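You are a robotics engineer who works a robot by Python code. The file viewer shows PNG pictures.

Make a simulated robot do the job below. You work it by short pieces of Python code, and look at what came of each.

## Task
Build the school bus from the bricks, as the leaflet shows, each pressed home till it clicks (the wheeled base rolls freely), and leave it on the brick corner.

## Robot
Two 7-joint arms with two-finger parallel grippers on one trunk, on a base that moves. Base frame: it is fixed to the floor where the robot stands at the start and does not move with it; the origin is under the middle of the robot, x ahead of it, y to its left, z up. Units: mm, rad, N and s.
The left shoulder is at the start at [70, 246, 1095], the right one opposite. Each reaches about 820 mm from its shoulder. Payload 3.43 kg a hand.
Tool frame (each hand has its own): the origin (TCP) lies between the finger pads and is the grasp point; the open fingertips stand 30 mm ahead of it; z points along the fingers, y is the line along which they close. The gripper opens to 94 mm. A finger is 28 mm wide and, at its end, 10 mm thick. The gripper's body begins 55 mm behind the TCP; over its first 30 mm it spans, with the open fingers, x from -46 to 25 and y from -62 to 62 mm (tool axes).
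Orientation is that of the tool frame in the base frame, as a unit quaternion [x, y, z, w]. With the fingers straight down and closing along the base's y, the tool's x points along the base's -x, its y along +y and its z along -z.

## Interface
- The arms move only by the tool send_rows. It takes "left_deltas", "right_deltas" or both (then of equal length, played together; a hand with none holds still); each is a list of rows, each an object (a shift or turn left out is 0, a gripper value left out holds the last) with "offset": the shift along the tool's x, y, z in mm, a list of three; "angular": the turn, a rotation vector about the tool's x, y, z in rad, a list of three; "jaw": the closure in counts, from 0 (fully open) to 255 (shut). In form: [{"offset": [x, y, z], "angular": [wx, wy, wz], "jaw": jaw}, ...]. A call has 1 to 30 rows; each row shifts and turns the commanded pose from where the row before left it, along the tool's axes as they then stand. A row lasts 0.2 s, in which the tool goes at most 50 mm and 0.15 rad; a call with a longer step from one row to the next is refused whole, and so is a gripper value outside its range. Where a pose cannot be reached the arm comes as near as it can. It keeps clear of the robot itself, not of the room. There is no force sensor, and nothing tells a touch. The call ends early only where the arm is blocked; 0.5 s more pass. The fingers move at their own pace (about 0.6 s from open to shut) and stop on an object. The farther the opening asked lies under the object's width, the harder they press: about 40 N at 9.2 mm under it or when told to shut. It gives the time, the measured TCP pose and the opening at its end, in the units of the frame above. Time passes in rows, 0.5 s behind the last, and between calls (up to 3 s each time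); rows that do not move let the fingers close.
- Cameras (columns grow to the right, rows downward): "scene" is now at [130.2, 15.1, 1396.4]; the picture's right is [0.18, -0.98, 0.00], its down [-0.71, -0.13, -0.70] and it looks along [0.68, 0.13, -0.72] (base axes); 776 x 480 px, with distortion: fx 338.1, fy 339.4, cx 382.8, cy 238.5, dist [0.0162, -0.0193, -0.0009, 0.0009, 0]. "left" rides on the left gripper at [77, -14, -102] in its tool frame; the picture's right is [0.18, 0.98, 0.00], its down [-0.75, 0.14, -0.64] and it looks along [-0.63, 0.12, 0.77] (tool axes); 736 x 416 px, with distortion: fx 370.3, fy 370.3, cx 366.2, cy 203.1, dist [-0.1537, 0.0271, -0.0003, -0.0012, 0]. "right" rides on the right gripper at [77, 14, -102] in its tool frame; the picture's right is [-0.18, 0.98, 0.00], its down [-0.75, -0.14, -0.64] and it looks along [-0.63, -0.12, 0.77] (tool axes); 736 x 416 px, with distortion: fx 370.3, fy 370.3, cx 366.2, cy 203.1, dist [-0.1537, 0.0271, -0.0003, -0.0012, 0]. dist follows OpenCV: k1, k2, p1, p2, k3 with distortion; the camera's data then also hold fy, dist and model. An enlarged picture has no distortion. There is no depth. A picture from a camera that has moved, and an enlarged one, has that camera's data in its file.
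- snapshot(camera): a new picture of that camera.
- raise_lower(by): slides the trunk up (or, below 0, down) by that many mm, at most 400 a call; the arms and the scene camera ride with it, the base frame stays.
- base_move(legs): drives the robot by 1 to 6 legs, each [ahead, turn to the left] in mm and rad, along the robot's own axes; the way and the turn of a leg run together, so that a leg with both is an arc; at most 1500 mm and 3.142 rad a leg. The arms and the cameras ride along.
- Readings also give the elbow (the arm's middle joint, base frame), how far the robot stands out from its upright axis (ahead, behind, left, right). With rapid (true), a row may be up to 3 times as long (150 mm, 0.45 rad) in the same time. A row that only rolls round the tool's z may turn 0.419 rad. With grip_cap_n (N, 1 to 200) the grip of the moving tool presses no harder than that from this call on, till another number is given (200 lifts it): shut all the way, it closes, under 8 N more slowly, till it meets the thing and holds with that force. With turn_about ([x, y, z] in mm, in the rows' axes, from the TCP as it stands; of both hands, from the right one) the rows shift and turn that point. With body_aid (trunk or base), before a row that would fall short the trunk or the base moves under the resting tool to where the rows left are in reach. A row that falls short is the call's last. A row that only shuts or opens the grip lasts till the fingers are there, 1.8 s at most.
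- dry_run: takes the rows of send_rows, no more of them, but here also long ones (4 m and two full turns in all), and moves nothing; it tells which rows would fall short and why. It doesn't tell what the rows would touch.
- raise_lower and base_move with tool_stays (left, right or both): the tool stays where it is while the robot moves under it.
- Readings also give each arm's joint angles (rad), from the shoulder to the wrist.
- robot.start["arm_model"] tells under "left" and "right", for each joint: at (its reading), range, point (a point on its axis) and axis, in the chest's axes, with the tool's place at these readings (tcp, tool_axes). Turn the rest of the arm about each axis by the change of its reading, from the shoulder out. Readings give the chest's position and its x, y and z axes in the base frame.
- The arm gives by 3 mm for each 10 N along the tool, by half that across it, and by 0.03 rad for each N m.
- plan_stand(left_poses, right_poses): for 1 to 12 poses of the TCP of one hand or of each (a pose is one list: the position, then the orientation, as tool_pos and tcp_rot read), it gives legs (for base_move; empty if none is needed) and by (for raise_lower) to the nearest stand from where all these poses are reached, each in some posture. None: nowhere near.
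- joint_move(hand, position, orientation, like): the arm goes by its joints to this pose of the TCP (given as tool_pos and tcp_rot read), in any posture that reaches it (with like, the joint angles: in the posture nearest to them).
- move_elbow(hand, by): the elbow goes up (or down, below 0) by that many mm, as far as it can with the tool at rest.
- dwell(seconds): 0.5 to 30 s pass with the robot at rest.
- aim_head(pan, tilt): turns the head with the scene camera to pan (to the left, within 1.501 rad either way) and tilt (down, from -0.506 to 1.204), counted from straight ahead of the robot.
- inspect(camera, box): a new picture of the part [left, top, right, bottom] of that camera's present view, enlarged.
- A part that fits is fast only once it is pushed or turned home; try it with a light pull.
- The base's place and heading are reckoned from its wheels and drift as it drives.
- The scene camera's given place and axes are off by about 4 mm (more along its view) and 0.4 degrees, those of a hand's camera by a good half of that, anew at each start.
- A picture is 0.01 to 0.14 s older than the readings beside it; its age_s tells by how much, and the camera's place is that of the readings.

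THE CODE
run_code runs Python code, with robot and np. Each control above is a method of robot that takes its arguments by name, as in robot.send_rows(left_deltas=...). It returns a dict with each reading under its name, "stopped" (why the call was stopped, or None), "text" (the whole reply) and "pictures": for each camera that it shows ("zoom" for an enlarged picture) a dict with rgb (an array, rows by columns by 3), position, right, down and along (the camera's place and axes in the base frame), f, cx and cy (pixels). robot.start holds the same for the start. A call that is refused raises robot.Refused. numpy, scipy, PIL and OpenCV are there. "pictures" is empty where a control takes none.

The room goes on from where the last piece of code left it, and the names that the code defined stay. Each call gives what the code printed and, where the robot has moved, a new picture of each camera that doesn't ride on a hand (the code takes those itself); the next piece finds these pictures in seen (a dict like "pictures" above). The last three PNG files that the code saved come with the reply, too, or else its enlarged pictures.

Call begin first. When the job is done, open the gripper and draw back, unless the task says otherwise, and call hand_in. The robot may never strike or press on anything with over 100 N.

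Request:
begin()

```text
The code runs in /workdir/runs/start0.
time_s: 0.0
left_tool_pos: [491.3, 320.2, 1139.9]
left_tcp_rot: [0.0, 1.0, 0.0, 0.0]
left_finger_gap: 93.9
left_joint angles: [2.911, 0.021, -0.185, 1.55, 0.51, -1.628, 0.298]
left_elbow: [164.1, 258.2, 1372.3]
right_tool_pos: [351.9, -64.6, 1038.4]
right_tcp_rot: [0.0, 1.0, 0.0, -0.001]
right_finger_gap: 93.9
right_joint angles: [2.96, 0.195, 0.7, 2.112, 0.024, -1.216, 1.176]
right_elbow: [142.8, -281.3, 1372.6]
trunk travel left (down, up): [-675.0, 165.0]
robot x, y, heading: [-0.8, 0.2, 0.001]
stands out: [543.0, 272.0, 382.0, 355.0]
chest position: [-1.0, 0.8, 1094.2]
chest axes: [[1.0, 0.0, -0.0001], [0.0, 1.0, -0.0001], [0.0001, 0.0001, 1.0]]
head pan, tilt: [0.185, 0.801]
at 0 s; pictures: scene
```

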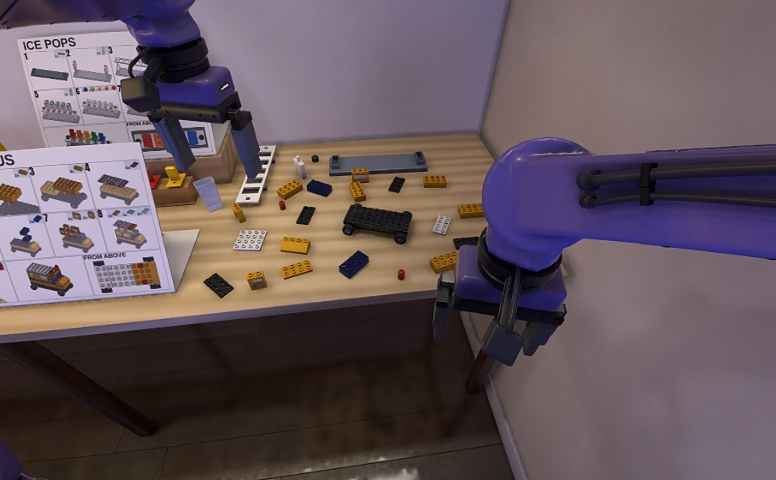

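```python
from PIL import Image
import cv2
print(robot.start.keys())
print(robot.start['arm_model'])
def save(p,name):
    Image.fromarray(p['rgb']).save(name)
r=robot.inspect(camera='scene',box=[0,130,200,320])
print(r['text'])
print({k:v for k,v in r['pictures']['zoom'].items() if k!='rgb'}, r['pictures']['zoom']['rgb'].shape)
save(r['pictures']['zoom'],'a.png')
r=robot.inspect(camera='scene',box=[190,130,500,320])
save(r['pictures']['zoom'],'b.png')
r=robot.snapshot(camera='left')
save(r['pictures']['left'],'c.png')
```

```text
dict_keys(['stopped', 'text', 'time_s', 'left_tool_pos', 'left_tcp_rot', 'left_finger_gap', 'left_joint angles', 'left_elbow', 'right_tool_pos', 'right_tcp_rot', 'right_finger_gap', 'right_joint angles', 'right_elbow', 'trunk travel left (down, up)', 'robot x, y, heading', 'stands out', 'chest position', 'chest axes', 'head pan, tilt', 'pictures', 'arm_model'])
{'left': {'at': [2.91173, 0.02112, -0.18518, 1.54933, 0.50946, -1.62874, 0.29758], 'range': [[-1.15192, 2.96706], [-0.40143, 2.56563], [-2.56563, 2.56563], [0.03491, 2.51327], [-2.86234, 2.86234], [-2.86234, 2.86234], [-3.00197, 3.00197]], 'point': [[69.9, 177.0, 0.1], [69.9, 246.2, 0.1], [89.6, 248.0, 84.7], [164.1, 257.8, 275.2], [273.1, 278.0, 282.1], [491.7, 320.0, 235.1], [491.7, 320.0, 180.1]], 'axis': [[0.0, -1.0, -0.0001], [-0.9737, 0.0, 0.2277], [-0.2276, -0.021, -0.9735], [-0.184, 0.9827, 0.0219], [-0.9609, -0.1845, 0.2066], [-0.254, -0.828, 0.4999], [-0.0002, -0.0002, 1.0]], 'slides': [False, False, False, False, False, False, False], 'tcp': [491.7, 320.0, 45.1], 'tool_axes': [[-1.0, 0.0, -0.0002], [0.0, 1.0, 0.0002], [0.0002, 0.0002, -1.0]]}, 'right': {'at': [2.96008, 0.19583, 0.69935, 2.11185, 0.02478, -1.21667, 1.17548], 'range': [[-1.15192, 2.96706], [-0.40143, 2.56563],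 [-2.56563, 2.56563], [0.03491, 2.51327], [-2.86234, 2.86234], [-2.86234, 2.86234], [-3.00197, 3.00197]], 'point': [[69.9, -177.1, 0.1], [69.9, -246.3, 0.1], [85.2, -263.2, 83.9], [144.1, -284.0, 279.0], [221.8, -210.6, 248.7], [352.3, -64.7, 132.8], [352.3, -64.7, 77.8]], 'axis': [[0.0, -1.0, -0.0001], [0.9836, 0.0, -0.1804], [0.177, -0.1946, 0.9648], [-0.6063, 0.7507, 0.2626], [0.5735, 0.6414, -0.5096], [0.7998, -0.3324, -0.4998], [0.0006, 0.0003, -1.0]], 'slides': [False, False, False, False, False, False, False], 'tcp': [352.4, -64.7, -57.2], 'tool_axes': [[-1.0, -0.0011, -0.0006], [-0.0011, 1.0, 0.0003], [0.0006, 0.0003, -1.0]]}}
2.50 times; it has an f, cx and cy of its own
{'position': array([ 130.2,   15.1, 1396.4]), 'right': array([ 0.1842, -0.9829,  0.    ]), 'down': array([-0.7054, -0.1322, -0.6964]), 'along': array([ 0.6845,  0.1282, -0.7177]), 'f': 844.3, 'cx': 1030.0, 'cy': 273.6, 'age_s': 0.036} (481, 776, 3)
at 0 s; pictures: a.png, b.png, c.png
```

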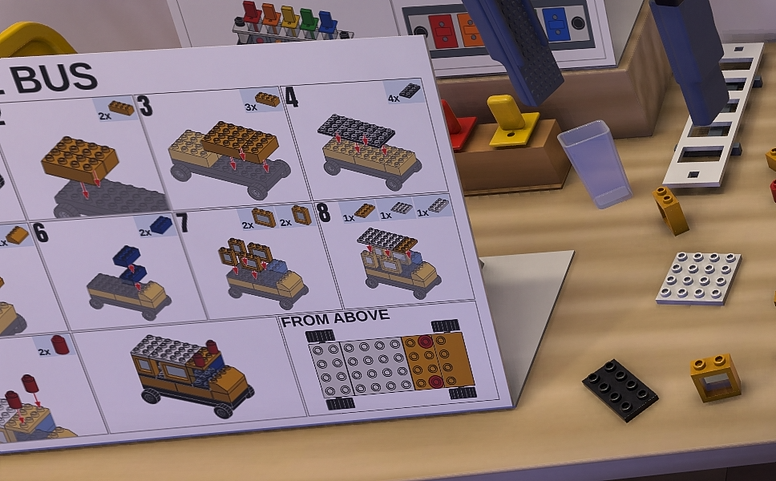

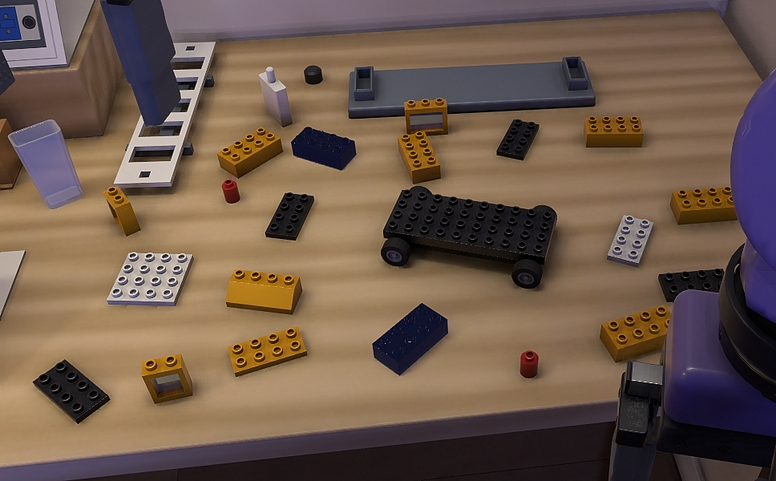

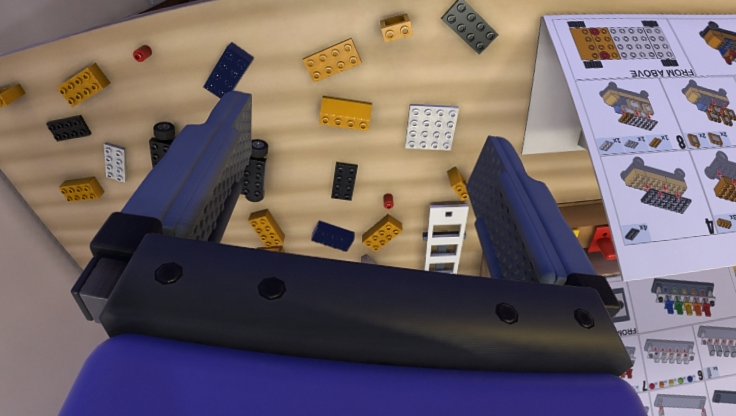

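```python
r=robot.aim_head(pan=0.85,tilt=0.75)
print(r['text'])
```

```text
time_s: 1.4
left_tool_pos: [491.4, 320.3, 1139.9]
left_tcp_rot: [0.0, 1.0, 0.0, 0.0]
left_finger_gap: 93.9
left_joint angles: [2.911, 0.021, -0.185, 1.55, 0.51, -1.628, 0.298]
left_elbow: [164.1, 258.2, 1372.3]
right_tool_pos: [351.9, -64.6, 1038.4]
right_tcp_rot: [0.0, 1.0, 0.0, -0.001]
right_finger_gap: 93.9
right_joint angles: [2.96, 0.195, 0.7, 2.112, 0.024, -1.216, 1.176]
right_elbow: [142.8, -281.3, 1372.6]
trunk travel left (down, up): [-675.0, 165.0]
robot x, y, heading: [-0.8, 0.2, 0.001]
stands out: [543.0, 272.0, 382.0, 355.0]
chest position: [-1.0, 0.8, 1094.2]
chest axes: [[1.0, 0.0, -0.0001], [0.0, 1.0, -0.0001], [0.0001, 0.0001, 1.0]]
head pan, tilt: [0.848, 0.75]
at 1 s; pictures: scene
```

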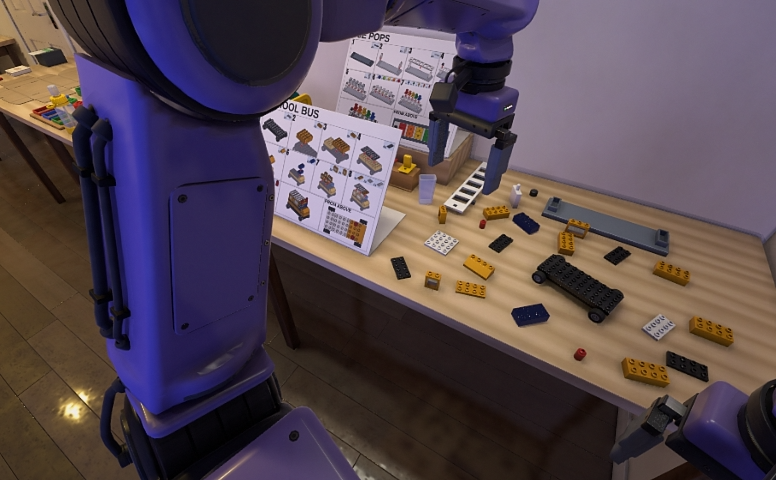

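```python
from scipy.spatial.transform import Rotation as Rot
import numpy as np, cv2, time
np.set_printoptions(precision=2,suppress=True,linewidth=150)
print({k:v for k,v in seen['scene'].items() if k!='rgb'})
def K_of(p):
    return np.array([[p['f'],0,p['cx']],[0,p.get('fy',p['f']),p['cy']],[0,0,1.]]), np.array(p.get('dist',[0,0,0,0,0]),float)
def Rcam(p):
    return np.array([p['right'],p['down'],p['along']],float).T
def ray(p,u,v):
    K,d=K_of(p)
    n=cv2.undistortPointsIter(np.array([[[u,v]]],float),K,d,None,None,(3,100,1e-9))[0,0]
    w=Rcam(p)@np.array([n[0],n[1],1.]); return w/np.linalg.norm(w)
def onz(p,u,v,z):
    w=ray(p,u,v); o=np.array(p['position'],float); return o+w*(z-o[2])/w[2]
def proj(p,P):
    P=np.atleast_2d(np.array(P,float)); K,d=K_of(p)
    c=(P-np.array(p['position']))@Rcam(p)
    return cv2.projectPoints(c,np.zeros(3),np.zeros(3),K,d)[0][:,0]
def tri(obs):
    A=np.zeros((3,3));b=np.zeros(3)
    for p,u,v in obs:
        w=ray(p,u,v);M=np.eye(3)-np.outer(w,w);A+=M;b+=M@np.array(p['position'])
    X=np.linalg.solve(A,b)
    return X,[np.round(proj(p,X)[0]-[u,v],1) for p,u,v in obs]
r=robot.inspect(camera='scene',box=[255,90,415,260]); save(r['pictures']['zoom'],'a.png')
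r=robot.snapshot(camera='right'); save(r['pictures']['right'],'b.png'); pr=r['pictures']['right']
print({k:v for k,v in pr.items() if k!='rgb'})
r=robot.snapshot(camera='left'); pl=r['pictures']['left']
ps=robot.start['pictures']['scene']
print(tri([(ps,401,274),(pl,142,52),(seen['scene'],580,354)]))
print(tri([(ps,250,239),(pl,432,127),(seen['scene'],441,242)]))
print(tri([(ps,218,284),(pl,469,26),(seen['scene'],401,267)]))
```

```text
{'position': array([ 105.6,   62.9, 1400.5]), 'right': array([ 0.75, -0.66,  0.  ]), 'down': array([-0.45, -0.51, -0.73]), 'along': array([ 0.48,  0.55, -0.68]), 'f': 338.1, 'cx': 382.8, 'cy': 238.5, 'fy': 339.4, 'dist': array([ 0.02, -0.02, -0.  ,  0.  ,  0.  ]), 'model': 'radial', 'age_s': 0.039}
{'position': array([ 274.5,  -49.9, 1140.2]), 'right': array([0.18, 0.98, 0.  ]), 'down': array([ 0.75, -0.14,  0.64]), 'along': array([ 0.63, -0.12, -0.77]), 'f': 370.3, 'cx': 366.2, 'cy': 203.1, 'fy': 370.3, 'dist': array([-0.15,  0.03, -0.  , -0.  ,  0.  ]), 'model': 'radial', 'age_s': 0.037}
(array([588.76,  59.7 , 810.78]), [array([0.4, 0.5]), array([-1.8,  2. ]), array([-2. , -0.2])])
(array([627.68, 432.88, 809.57]), [array([0.4, 0.5]), array([-0.4,  0.1]), array([-0.3, -0.6])])
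(array([493.59, 439.7 , 807.83]), [array([1.3, 0.1]), array([ 0.7, -0.6]), array([-0.5, -0.7])])
at 1 s; pictures: a.png, b.png
```

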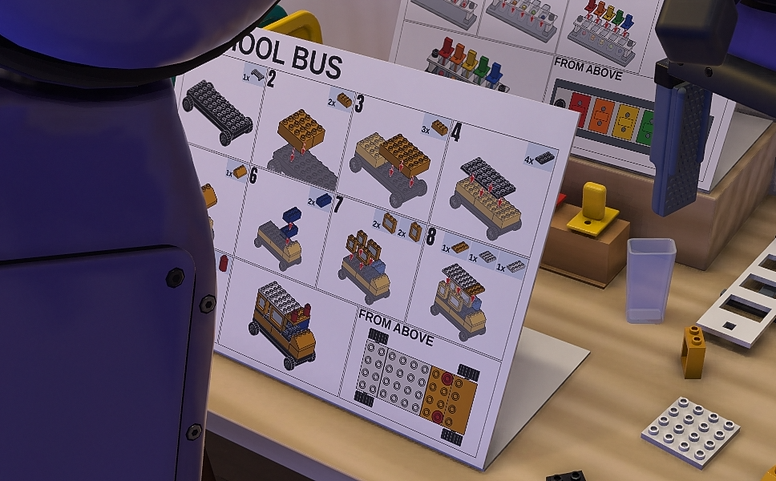

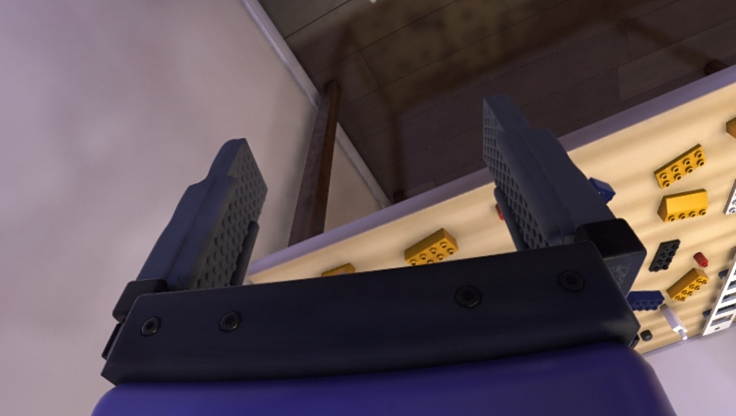

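```python
p2=seen['scene']
for n,(u,v) in dict(edgeL=(0,335),edgeM=(430,292),backR=(478,133),backM=(280,145),leafR=(176,291),leaf0=(0,305),basec=(378,222),wheel1=(348,232),wheel2=(400,240)).items():
    print(n,onz(ps,u,v,800))
print(tri([(ps,139,142),(p2,400,129)]))
print(tri([(ps,176,291),(p2,369,254)]))
print(onz(p2,630,412,800),onz(p2,270,237,800), onz(p2,776,238,800))
def pose(h):
    r=LAST
    return np.array(r[h+'_tool_pos'],float), Rot.from_quat(r[h+'_tcp_rot'])
LAST=robot.dwell(seconds=0.5)
print(pose('left'))
```

```text
edgeL [302.92 808.79 800.  ]
edgeM [561.98  -6.32 800.  ]
backR [1264.2  -111.48  800.  ]
backM [1062.02  539.58  800.  ]
leafR [464.61 526.7  800.  ]
leaf0 [360.36 873.79 800.  ]
basec [754.79 144.68 800.  ]
wheel1 [705.15 211.46 800.  ]
wheel2 [701.75  79.33 800.  ]
(array([ 637.98,  605.38, 1044.29]), [array([0.1, 0.2]), array([ 0. , -0.2])])
(array([449.26, 502.38, 829.64]), [array([-0.1, -0.6]), array([-0.2,  0.5])])
[560.58 -48.38 800.  ] [313.88 745.02 800.  ] [1308.44 -139.12  800.  ]
(array([ 491.4,  320.3, 1139.9]), Rotation.from_matrix(array([[-1.,  0.,  0.],
                            [ 0.,  1.,  0.],
                            [ 0.,  0., -1.]])))
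at 2 s; pictures: scene
```

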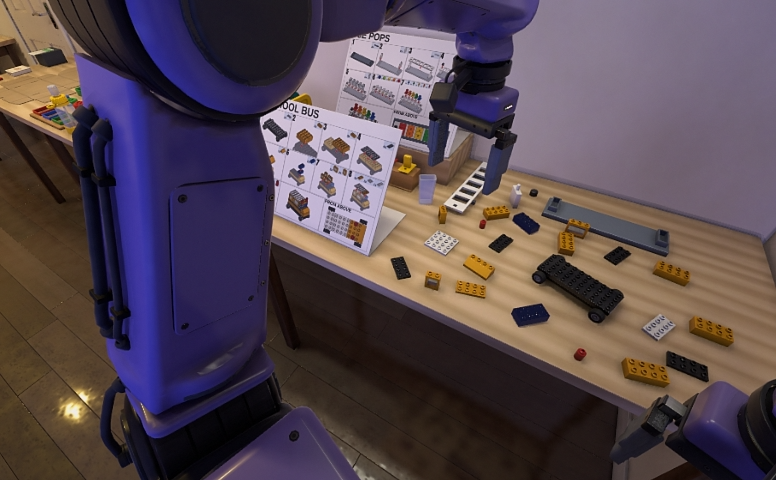

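```python
LAST=robot.move_elbow(hand='left',by=-250)
print(LAST['text'])
```

```text
time_s: 4.6
left_tool_pos: [491.2, 320.1, 1139.7]
left_tcp_rot: [0.0, 1.0, 0.0, 0.0]
left_finger_gap: 93.9
left_joint angles: [2.149, 0.99, 1.48, 1.55, -0.204, -2.578, 1.656]
left_elbow: [225.1, 470.3, 1195.7]
left hand out of reach, approached as far as the arm can: row 1
right_tool_pos: [352.0, -64.5, 1038.4]
right_tcp_rot: [0.0, 1.0, 0.0, -0.001]
right_finger_gap: 93.9
right_joint angles: [2.96, 0.195, 0.7, 2.11, 0.026, -1.218, 1.176]
right_elbow: [142.7, -285.8, 1371.1]
trunk travel left (down, up): [-675.0, 165.0]
robot x, y, heading: [-0.8, 0.2, 0.001]
stands out: [543.0, 272.0, 540.0, 355.0]
chest position: [-1.0, 0.8, 1093.7]
chest axes: [[1.0, 0.0001, -0.0001], [-0.0001, 1.0, -0.0001], [0.0001, 0.0001, 1.0]]
head pan, tilt: [0.848, 0.75]
at 5 s; pictures: scene
```

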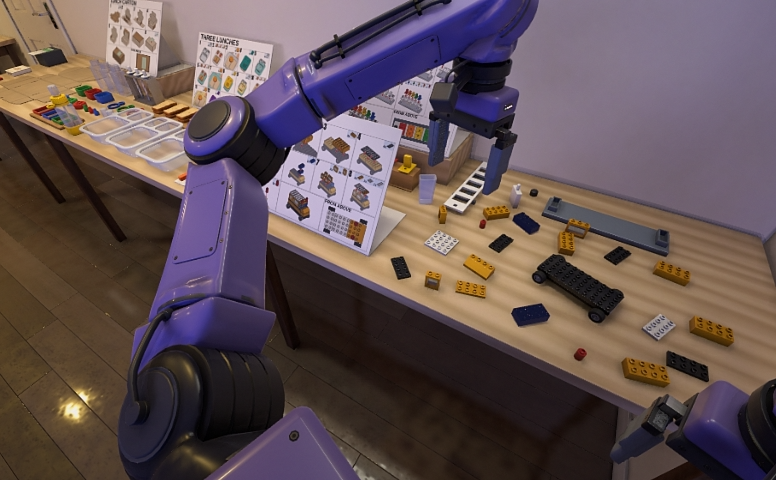

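```python
LAST=robot.move_elbow(hand='left',by=180)
print(LAST['left_joint angles'],LAST['left_elbow'])
LAST=robot.base_move(legs=[[0,0.307]])
print(LAST['text'])
LAST=robot.aim_head(pan=0.6,tilt=0.7)
```

```text
[2.93, 0.159, -0.063, 1.548, 0.347, -1.639, 0.426] [158.9, 293.4, 1367.2]
time_s: 8.7
left_tool_pos: [370.5, 455.8, 1140.7]
left_tcp_rot: [-0.155, 0.988, 0.0, 0.0]
left_finger_gap: 93.9
left_joint angles: [2.929, 0.161, -0.061, 1.546, 0.347, -1.641, 0.428]
left_elbow: [59.3, 331.2, 1367.5]
right_tool_pos: [354.5, 46.4, 1037.5]
right_tcp_rot: [-0.156, 0.988, 0.001, -0.001]
right_finger_gap: 93.9
right_joint angles: [2.96, 0.195, 0.7, 2.112, 0.024, -1.216, 1.176]
right_elbow: [221.8, -226.5, 1370.6]
trunk travel left (down, up): [-675.0, 165.0]
robot x, y, heading: [0.5, -0.4, 0.314]
stands out: [547.0, 272.0, 381.0, 356.0]
chest position: [1.5, -0.8, 1095.4]
chest axes: [[0.9515, 0.3076, -0.0002], [-0.3076, 0.9515, 0.0007], [0.0004, -0.0006, 1.0]]
head pan, tilt: [0.848, 0.75]
at 10 s; pictures: scene
```

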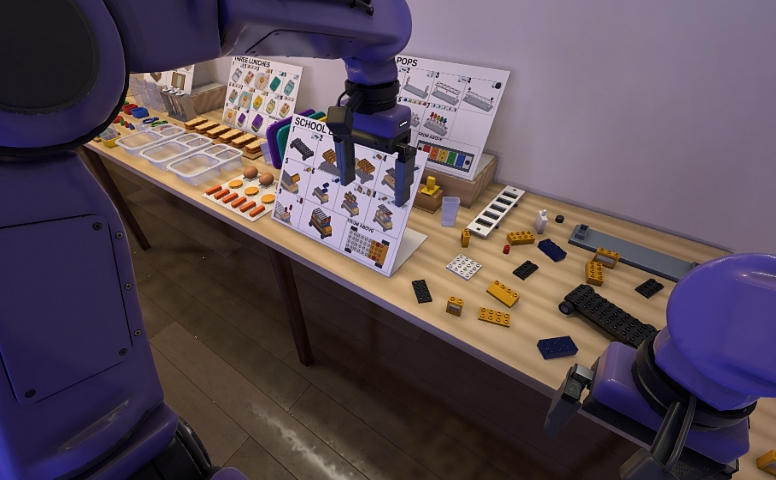

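```python
TH=0.31
RT=Rot.from_euler('z',TH); RTm=RT.as_matrix()
def toT(p):
    q=dict(p)
    for k in ('position','right','down','along'): q[k]=RTm.T@np.array(p[k],float)
    return q
def pose(h,r=None):
    r=r or LAST
    return RTm.T@np.array(r[h+'_tool_pos'],float), RT.inv()*Rot.from_quat(r[h+'_tcp_rot'])
DOWN=Rot.from_quat([0,1,0,0])
def Rd(yaw_deg,pitch_deg=0):
    # yaw about world z; pitch about the tool's y (positive: fingers point away from the camera side)
    return Rot.from_euler('z',yaw_deg,degrees=True)*DOWN*Rot.from_euler('y',-pitch_deg,degrees=True)
def rows_between(p0,R0,p1,R1,step=40,ang=0.12,n=None):
    d=np.linalg.norm(p1-p0); rv=(R0.inv()*R1).as_rotvec()
    if n is None: n=max(1,int(np.ceil(d/step)),int(np.ceil(np.linalg.norm(rv)/ang)))
    rows=[]
    for i in range(n):
        Ri=R0*Rot.from_rotvec(rv*i/n)
        rows.append({'offset':[float(x) for x in Ri.inv().apply((p1-p0)/n)],'angular':[float(x) for x in rv/n]})
    return rows
def send(h,rows,**kw):
    global LAST
    for i in range(0,len(rows),30):
        LAST=robot.send_rows(**{h+'_deltas':rows[i:i+30]},**kw)
        if LAST['stopped'] or 'reach' in LAST['text']:
            print('!!',LAST['stopped'],[l for l in LAST['text'].split('\n') if 'reach' in l or 'block' in l]); break
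    return LAST
def st(h):
    p,R=pose(h); e=(R*DOWN.inv()).as_euler('ZYX',degrees=True)
    print(h,'pos',p,'yaw,pitch,roll',e,'gap',LAST[h+'_finger_gap'],'q',np.array(LAST[h+'_joint angles']),'chest z',LAST['chest position'][2])
def goto(h,p,R=None,step=40,ang=0.12,dry=False,**kw):
    p0,R0=pose(h); R=R0 if R is None else R
    rows=rows_between(p0,R0,np.array(p,float),R,step,ang)
    if dry:
        print(robot.dry_run(**{h+'_deltas':rows[:30]})['text']); return
    return send(h,rows,**kw)
def snap(c,name=None):
    p=toT(robot.snapshot(camera=c)['pictures'][c])
    if name: save(p,name)
    return p
def zoom(c,box,name=None):
    p=toT(robot.inspect(camera=c,box=[int(b) for b in box])['pictures']['zoom'])
    if name: save(p,name)
    return p
st('left');st('right')
s3=toT(seen['scene']); psT=toT(ps)
print(onz(s3,390,277,800),onz(s3,272,219,800))
print(tri([(psT,139,142),(toT(p2),400,129),(s3,429,153)]))
goto('left',[500,520,1200],Rd(0,25),dry=True)
```

```text
left pos [ 491.75  321.62 1140.2 ] yaw,pitch,roll [0.07 0.   0.  ] gap 93.9 q [ 2.93  0.16 -0.06  1.55  0.35 -1.64  0.43] chest z 1094.2
right pos [ 353.47  -64.19 1037.7 ] yaw,pitch,roll [0.18 0.1  0.13] gap 93.9 q [ 2.96  0.2   0.7   2.11  0.02 -1.22  1.18] chest z 1094.2
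[600.05 358.12 800.  ] [596.16 776.32 800.  ]
(array([ 770.86,  369.52, 1054.85]), [array([-0.1,  0.6]), array([0.4, 0.2]), array([-0.1, -0.7])])
every row is in reach
at 10 s; pictures: scene
```

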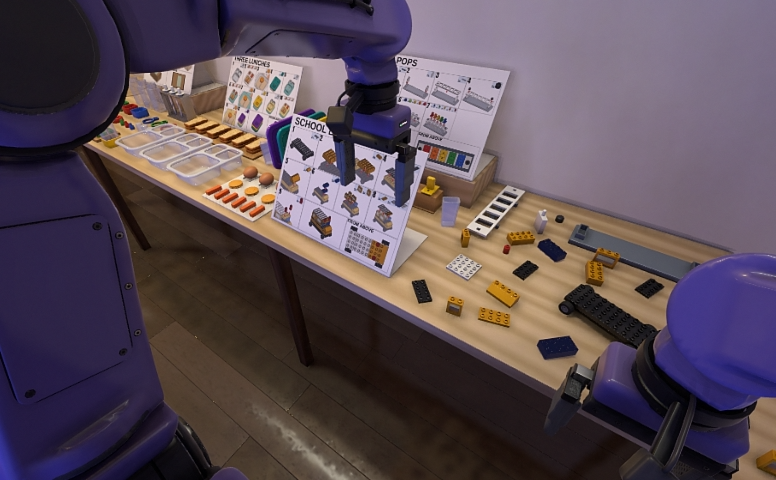

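```python
goto('left',[480,560,1100],Rd(0,35)); st('left')
pl=snap('left')
Image.fromarray(pl['rgb'][::-1,::-1]).resize((1472,832),Image.LANCZOS).save('a.png')
```

```text
left pos [ 479.48  558.98 1099.9 ] yaw,pitch,roll [  0.08 -35.     0.04] gap 93.9 q [ 2.97  0.26 -0.75  1.68  0.76 -0.91 -0.86] chest z 1094.1
at 12 s; pictures: scene, a.png
```

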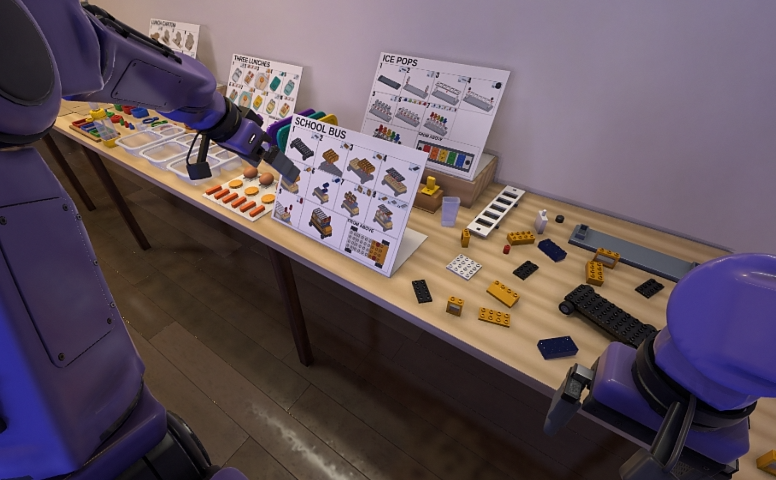

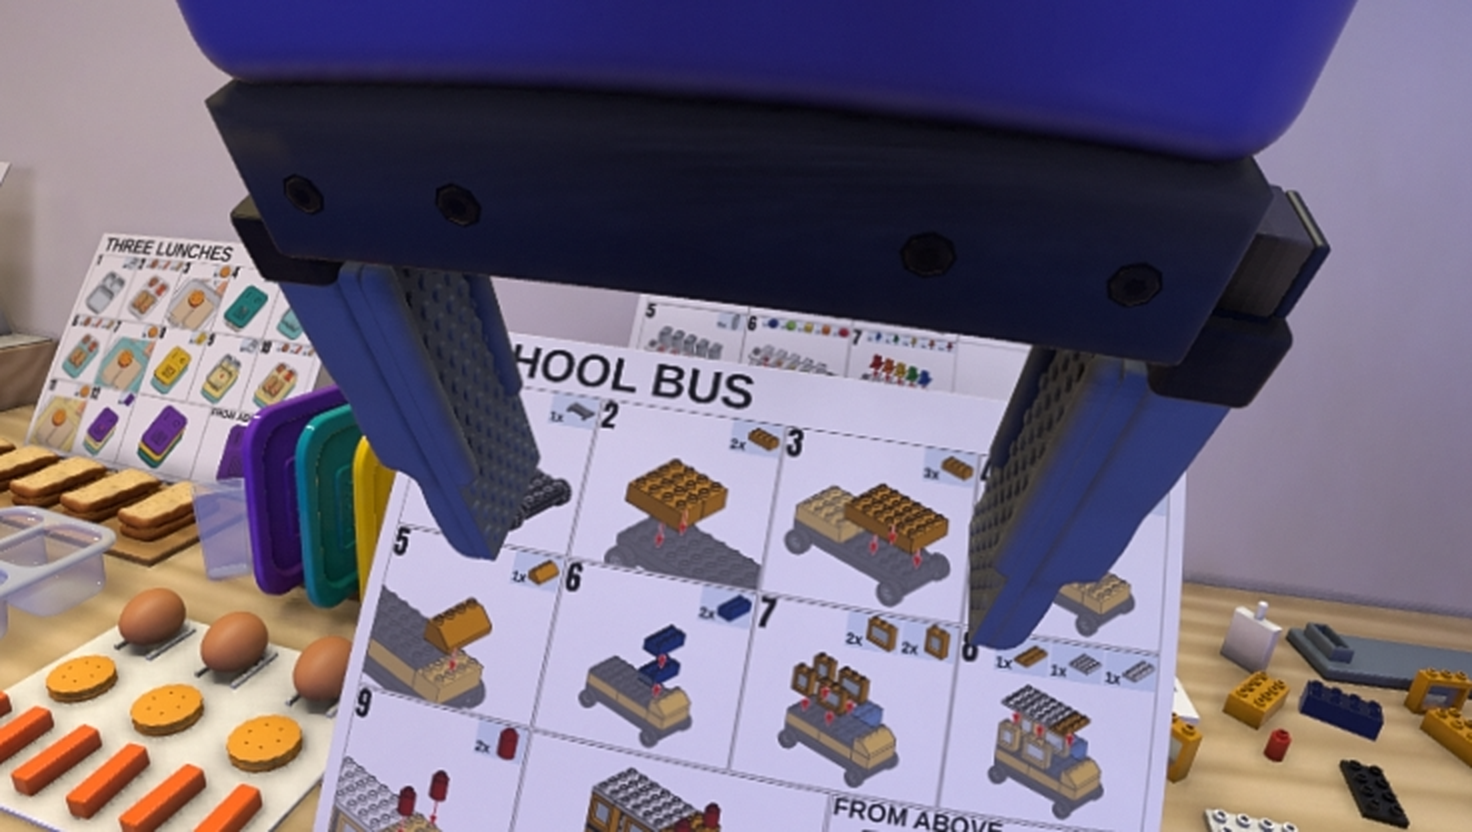

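```python
def zflip(c,box2,name):
    # box2 in the doubled, flipped picture
    l,t,r_,b=box2
    box=[736-r_/2,416-b/2,736-l/2,416-t/2]
    p=zoom(c,box); Image.fromarray(p['rgb'][::-1,::-1]).resize((1104,624),Image.LANCZOS).save(name); return p
z=zflip('left',[570,405,790,605],'a.png')
z=zflip('left',[770,430,990,630],'b.png')
z=zflip('left',[350,530,570,730],'c.png')
```

```text
at 12 s; pictures: a.png, b.png, c.png
```

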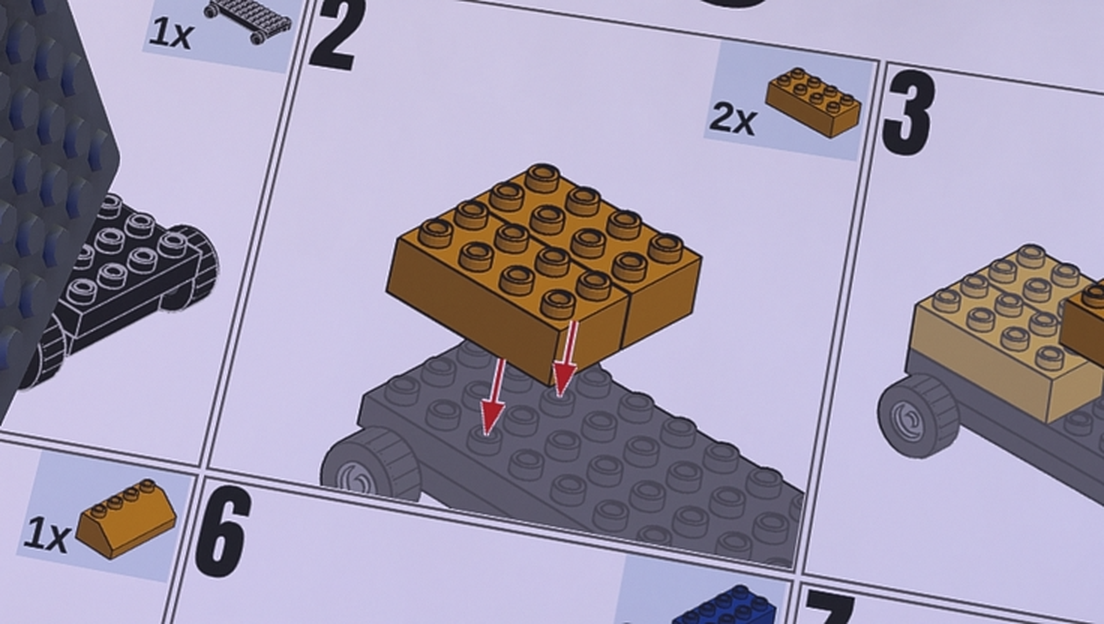

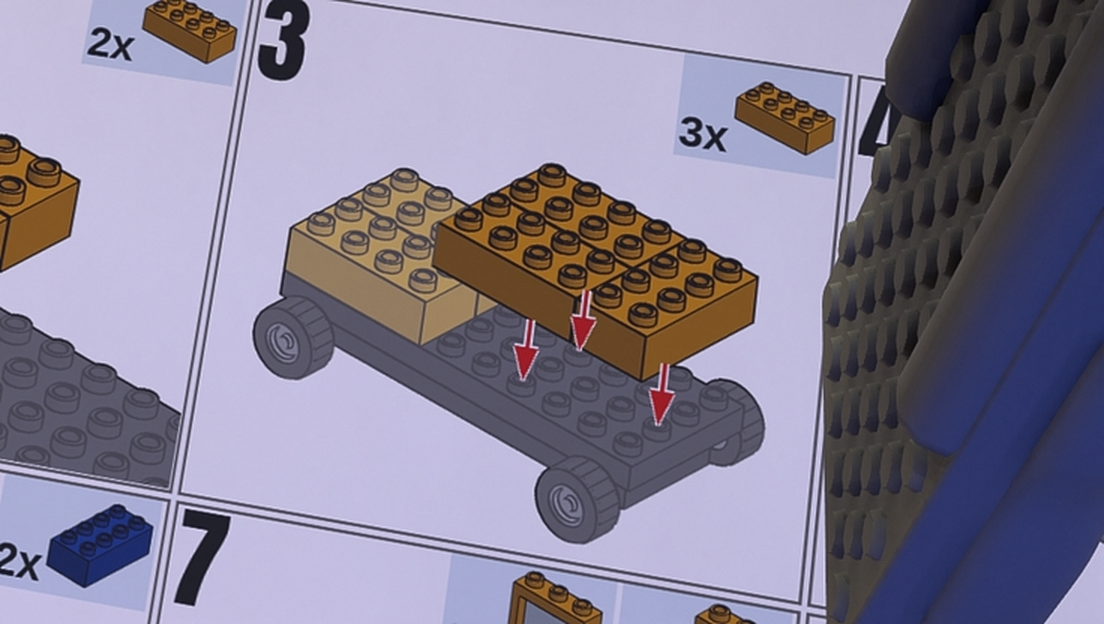

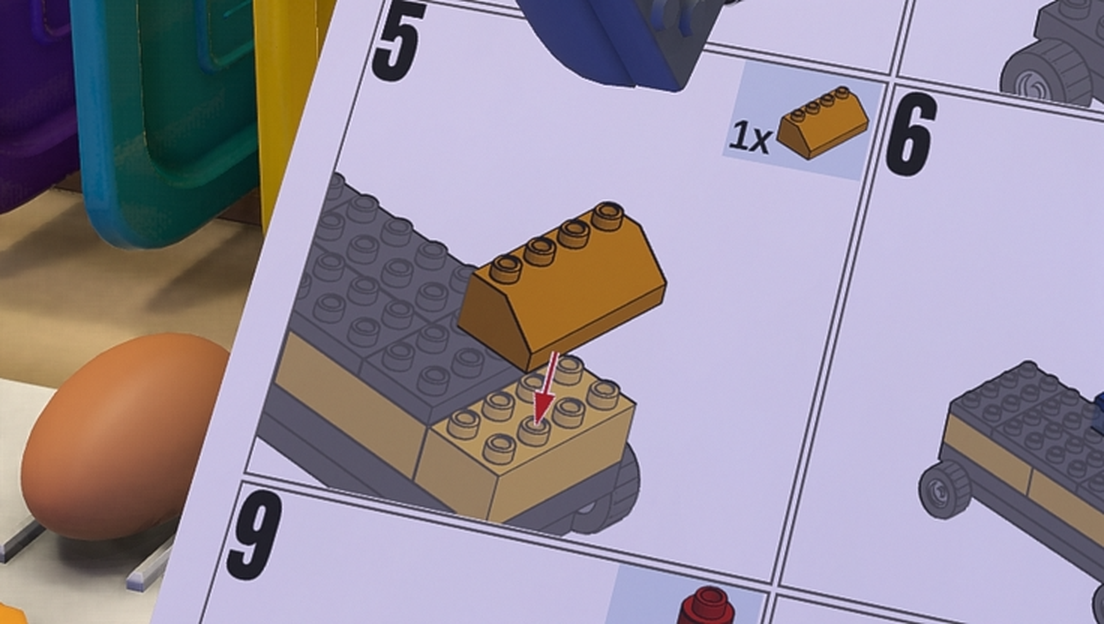

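```python
z=zflip('left',[535,565,760,770],'a.png')
z=zflip('left',[740,600,960,800],'b.png')
z=zflip('left',[945,630,1165,830],'c.png')
```

```text
at 12 s; pictures: a.png, b.png, c.png
```

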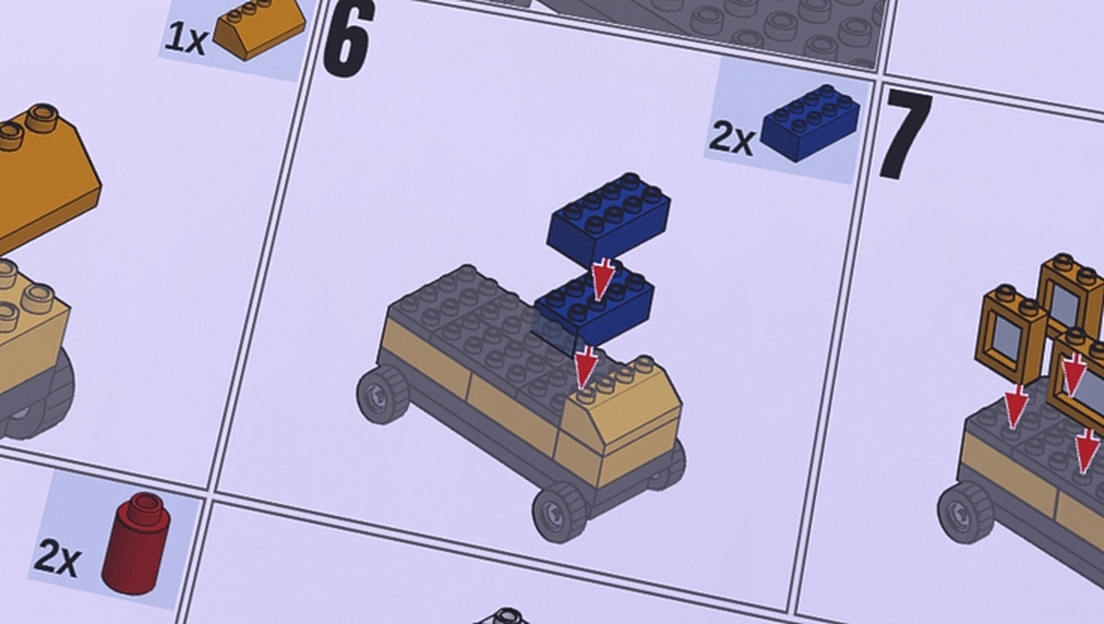

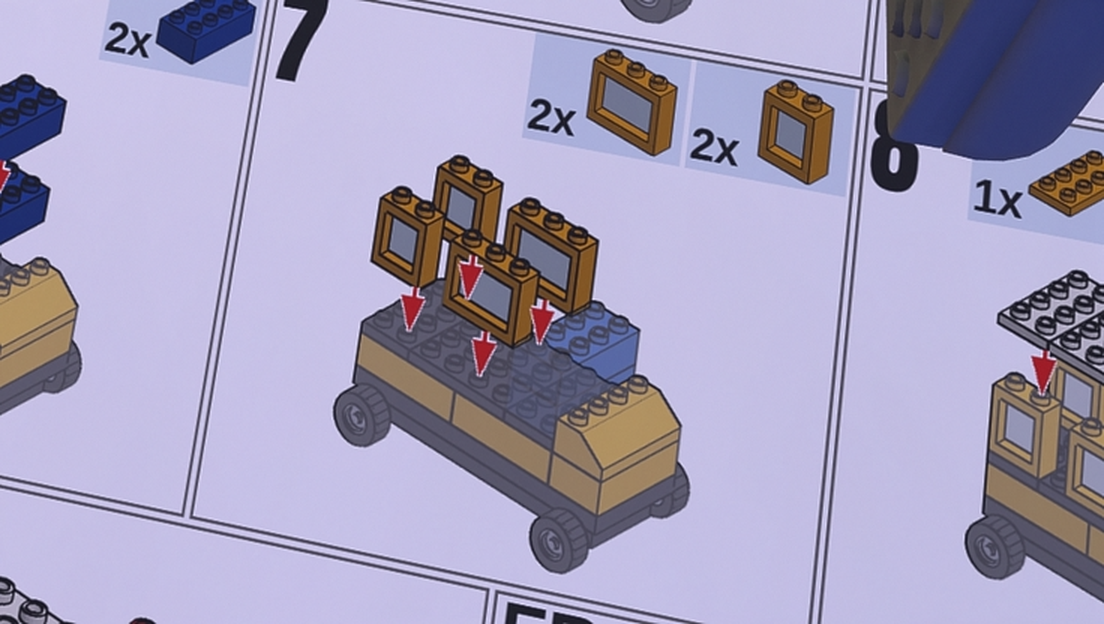

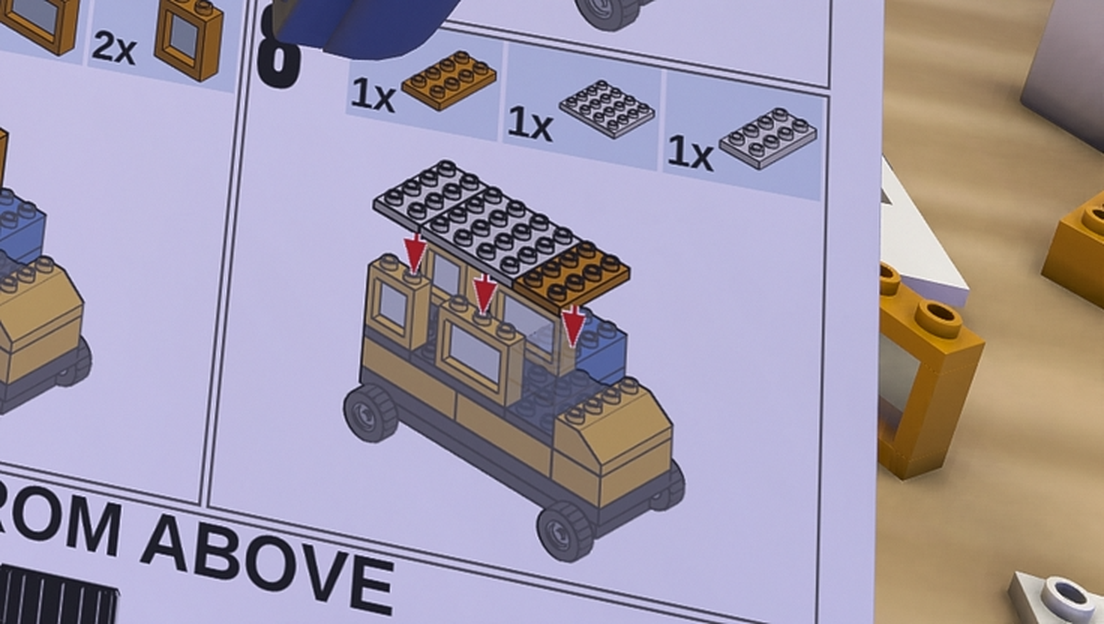

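```python
goto('left',[480,560,1010],Rd(0,35)); st('left')
pl=snap('left')
Image.fromarray(pl['rgb'][::-1,::-1]).resize((1472,832),Image.LANCZOS).save('a.png')
z=zoom('scene',[375,150,430,205],'b.png')
```

```text
left pos [ 479.79  561.6  1010.2 ] yaw,pitch,roll [  0.14 -35.2   -0.13] gap 93.9 q [ 2.81  0.3  -0.77  1.77  1.01 -0.74 -1.22] chest z 1094.3
at 13 s; pictures: scene, a.png, b.png
```

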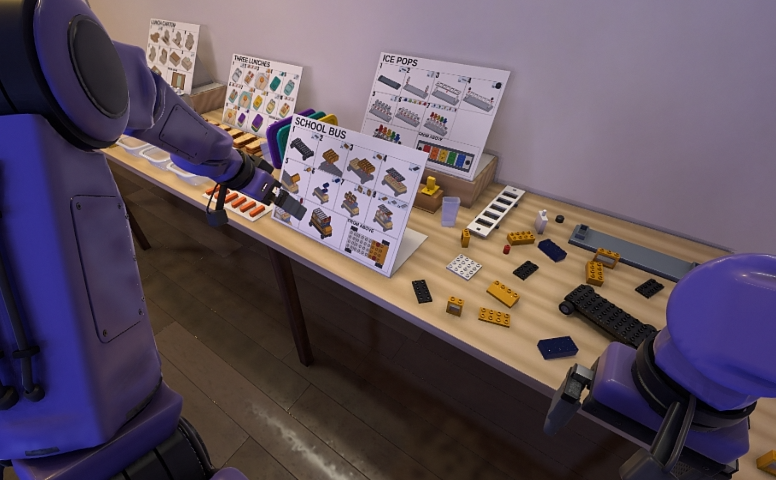

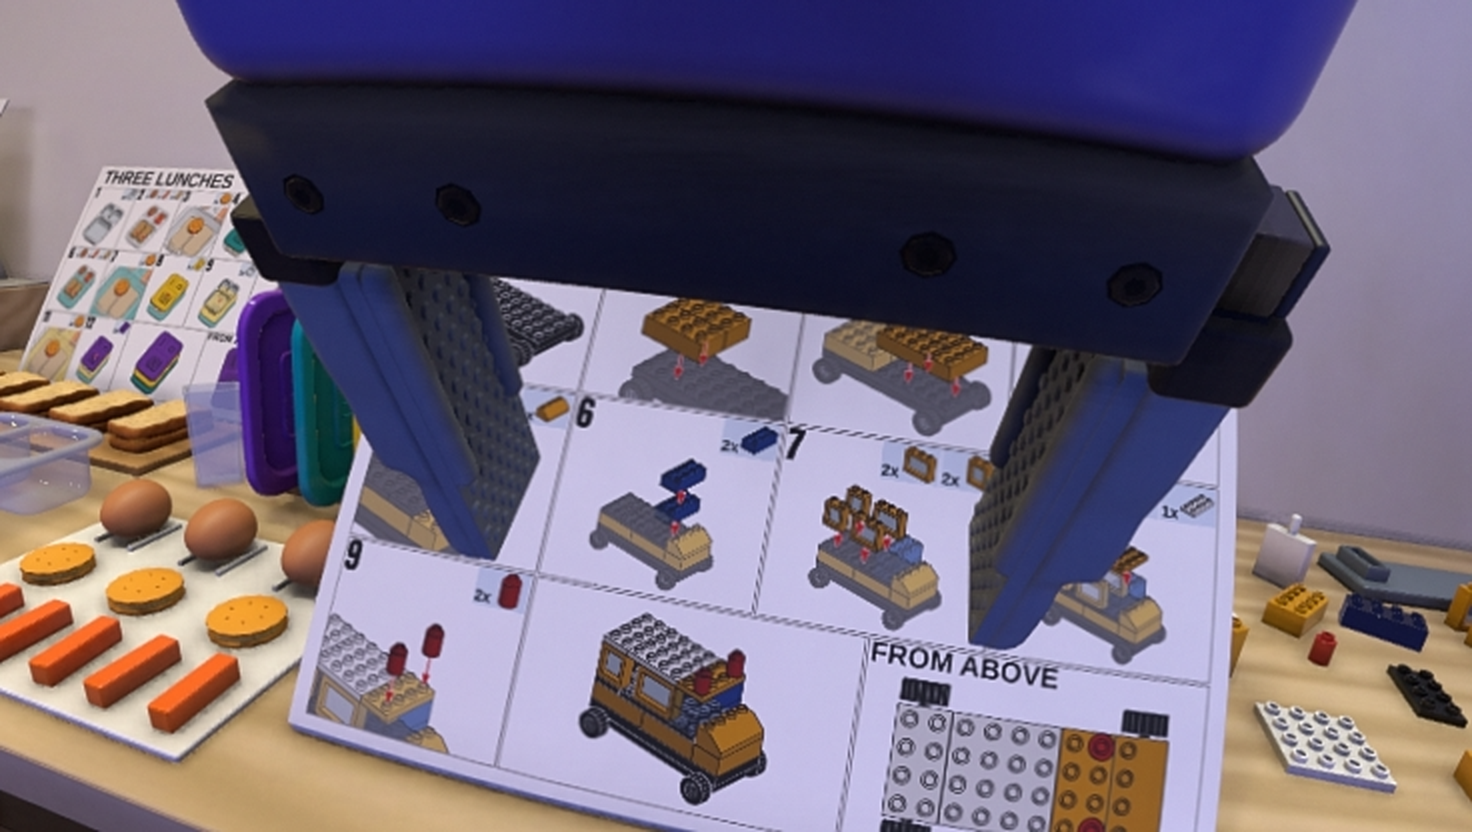

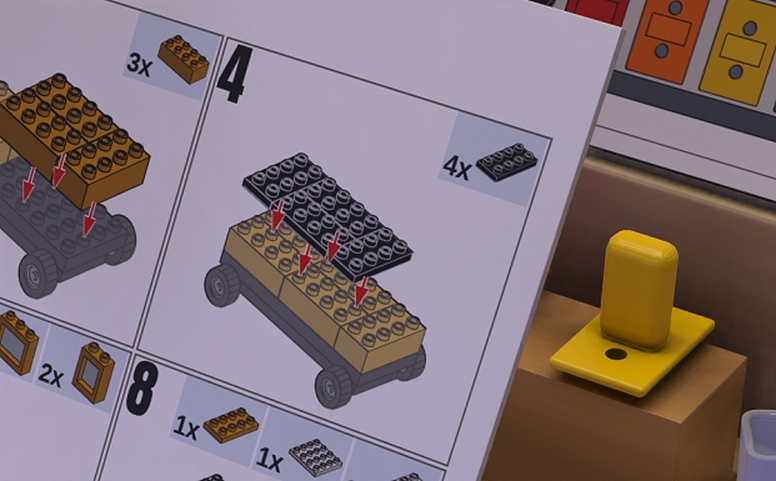

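```python
z=zflip('left',[300,560,530,770],'a.png')
z=zflip('left',[560,600,800,815],'b.png')
goto('left',[520,440,1150],Rd(0,35)); st('left')
pl=snap('left')
c=proj(pl,tri([(z0:=s3,394,181),(psT,118,187)])[0])[0]; print(c)
p=zoom('left',[c[0]-50,c[1]-40,c[0]+50,c[1]+40]); Image.fromarray(p['rgb'][::-1,::-1]).resize((1104,624),Image.LANCZOS).save('c.png')
```

```text
left pos [ 520.    439.63 1152.7 ] yaw,pitch,roll [  0.08 -35.     0.04] gap 93.9 q [ 2.89 -0.15 -0.69  1.75  1.08 -1.05 -0.7 ] chest z 1094.0
[362.91  88.48]
at 15 s; pictures: scene, a.png, b.png, c.png
```

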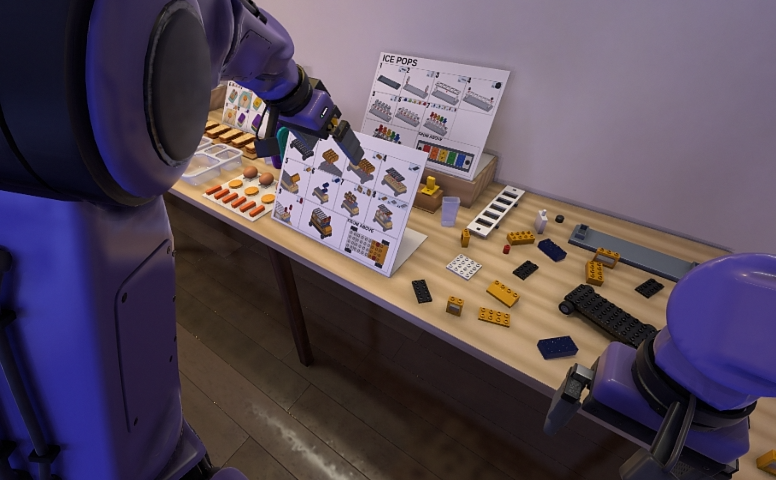

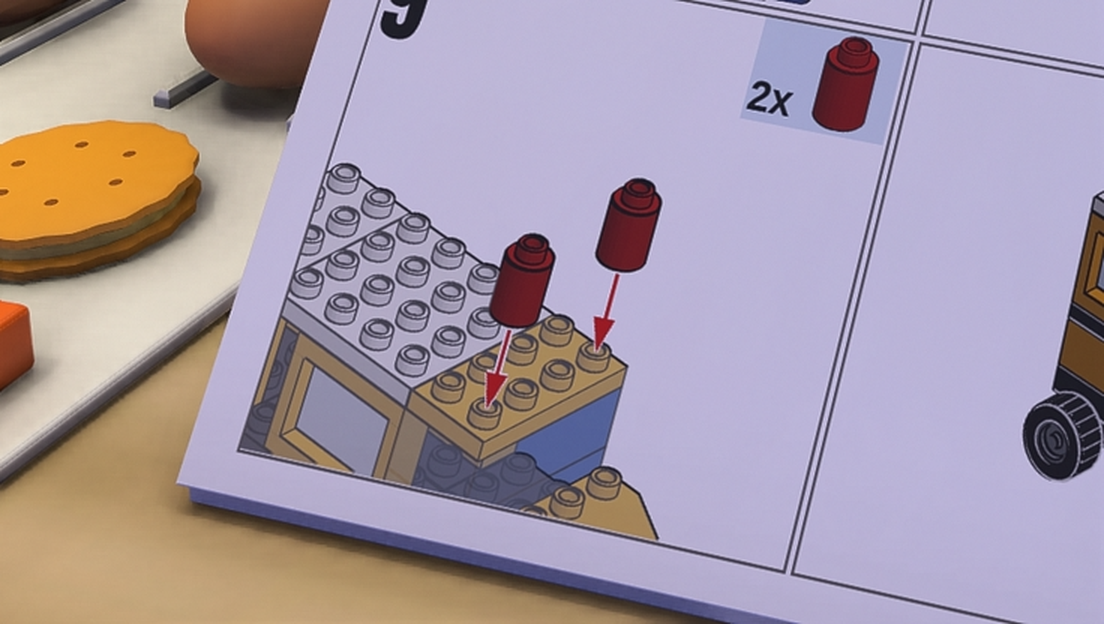

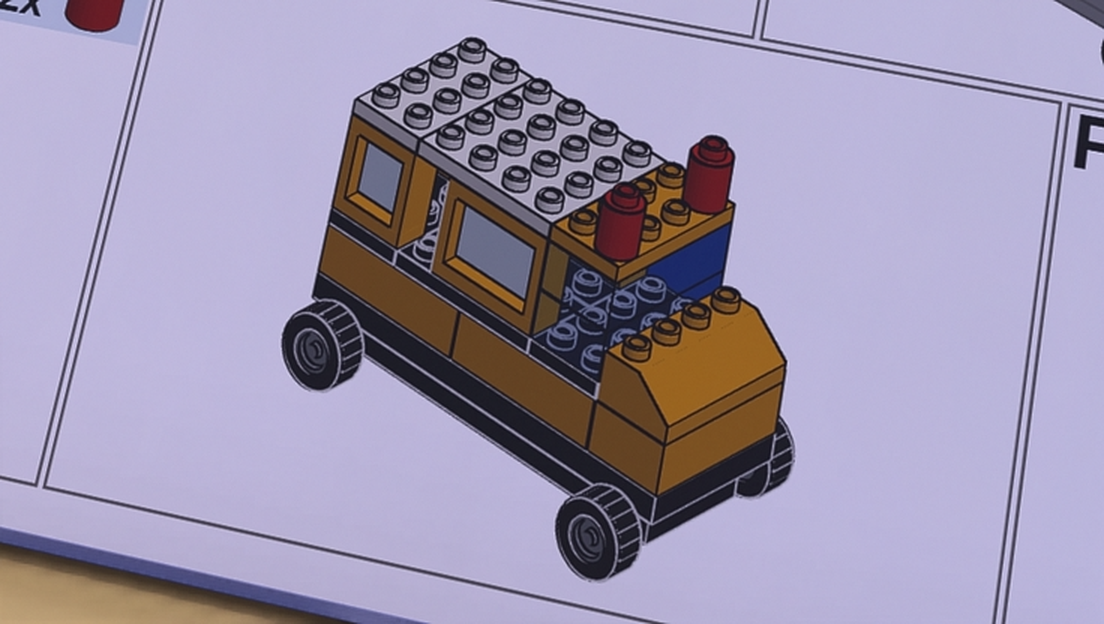

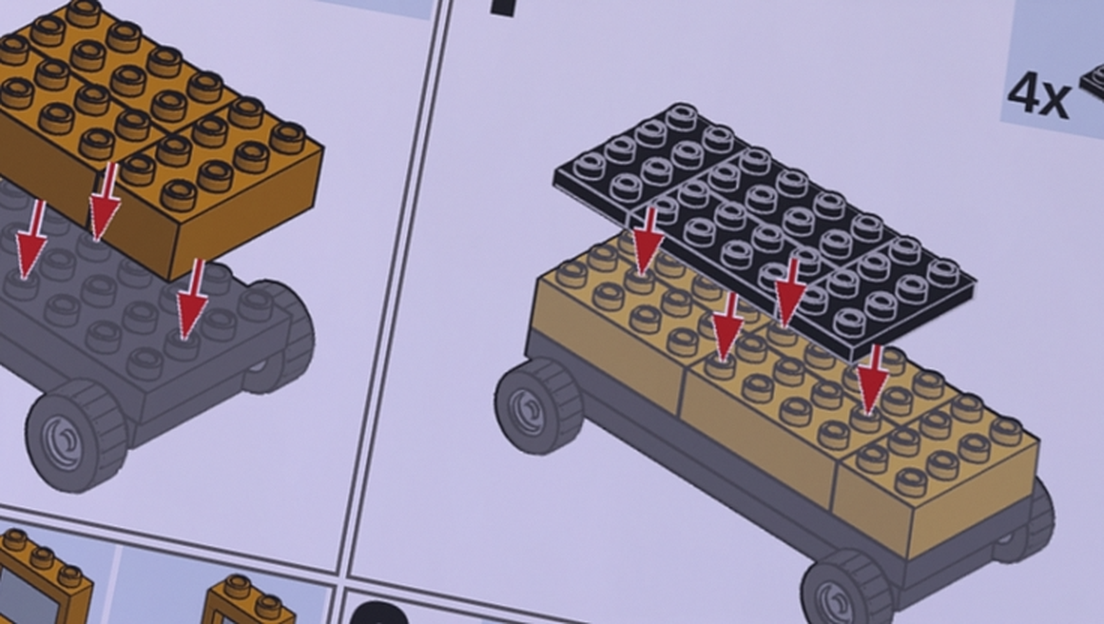

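```python
goto('left',[400,330,1120],Rd(0,0)); st('left')
goto('right',[330,-300,1080],Rd(0,0)); st('right')
LAST=robot.aim_head(pan=0.0,tilt=0.75)
print(LAST['stands out'])
s4=snap('scene')
z1=zoom('scene',[230,130,440,330],'a.png'); z2=zoom('scene',[390,130,620,330],'b.png')
```

```text
!! None ["left hand out of reach, approached as far as the arm can: row 4 (row 4: the arm would meet the robot's body; short by 12.0 mm and 0.035 rad)"]
left pos [ 448.95  373.55 1131.2 ] yaw,pitch,roll [ -0.43 -14.01   0.42] gap 93.9 q [ 2.96 -0.35 -0.64  1.87  0.96 -1.38 -0.38] chest z 1094.5
!! stopped in row 6 (right hand): the arm was blocked; the commanded pose is now the measured one ['stopped in row 6 (right hand): the arm was blocked; the commanded pose is now the measured one']
right pos [ 338.88 -181.85 1059.5 ] yaw,pitch,roll [0.18 0.1  0.13] gap 93.9 q [ 2.96  0.81  0.67  2.28 -0.27 -1.61  1.44] chest z 1094.3
[481.0, 272.0, 437.0, 518.0]
at 19 s; pictures: scene, a.png, b.png
```

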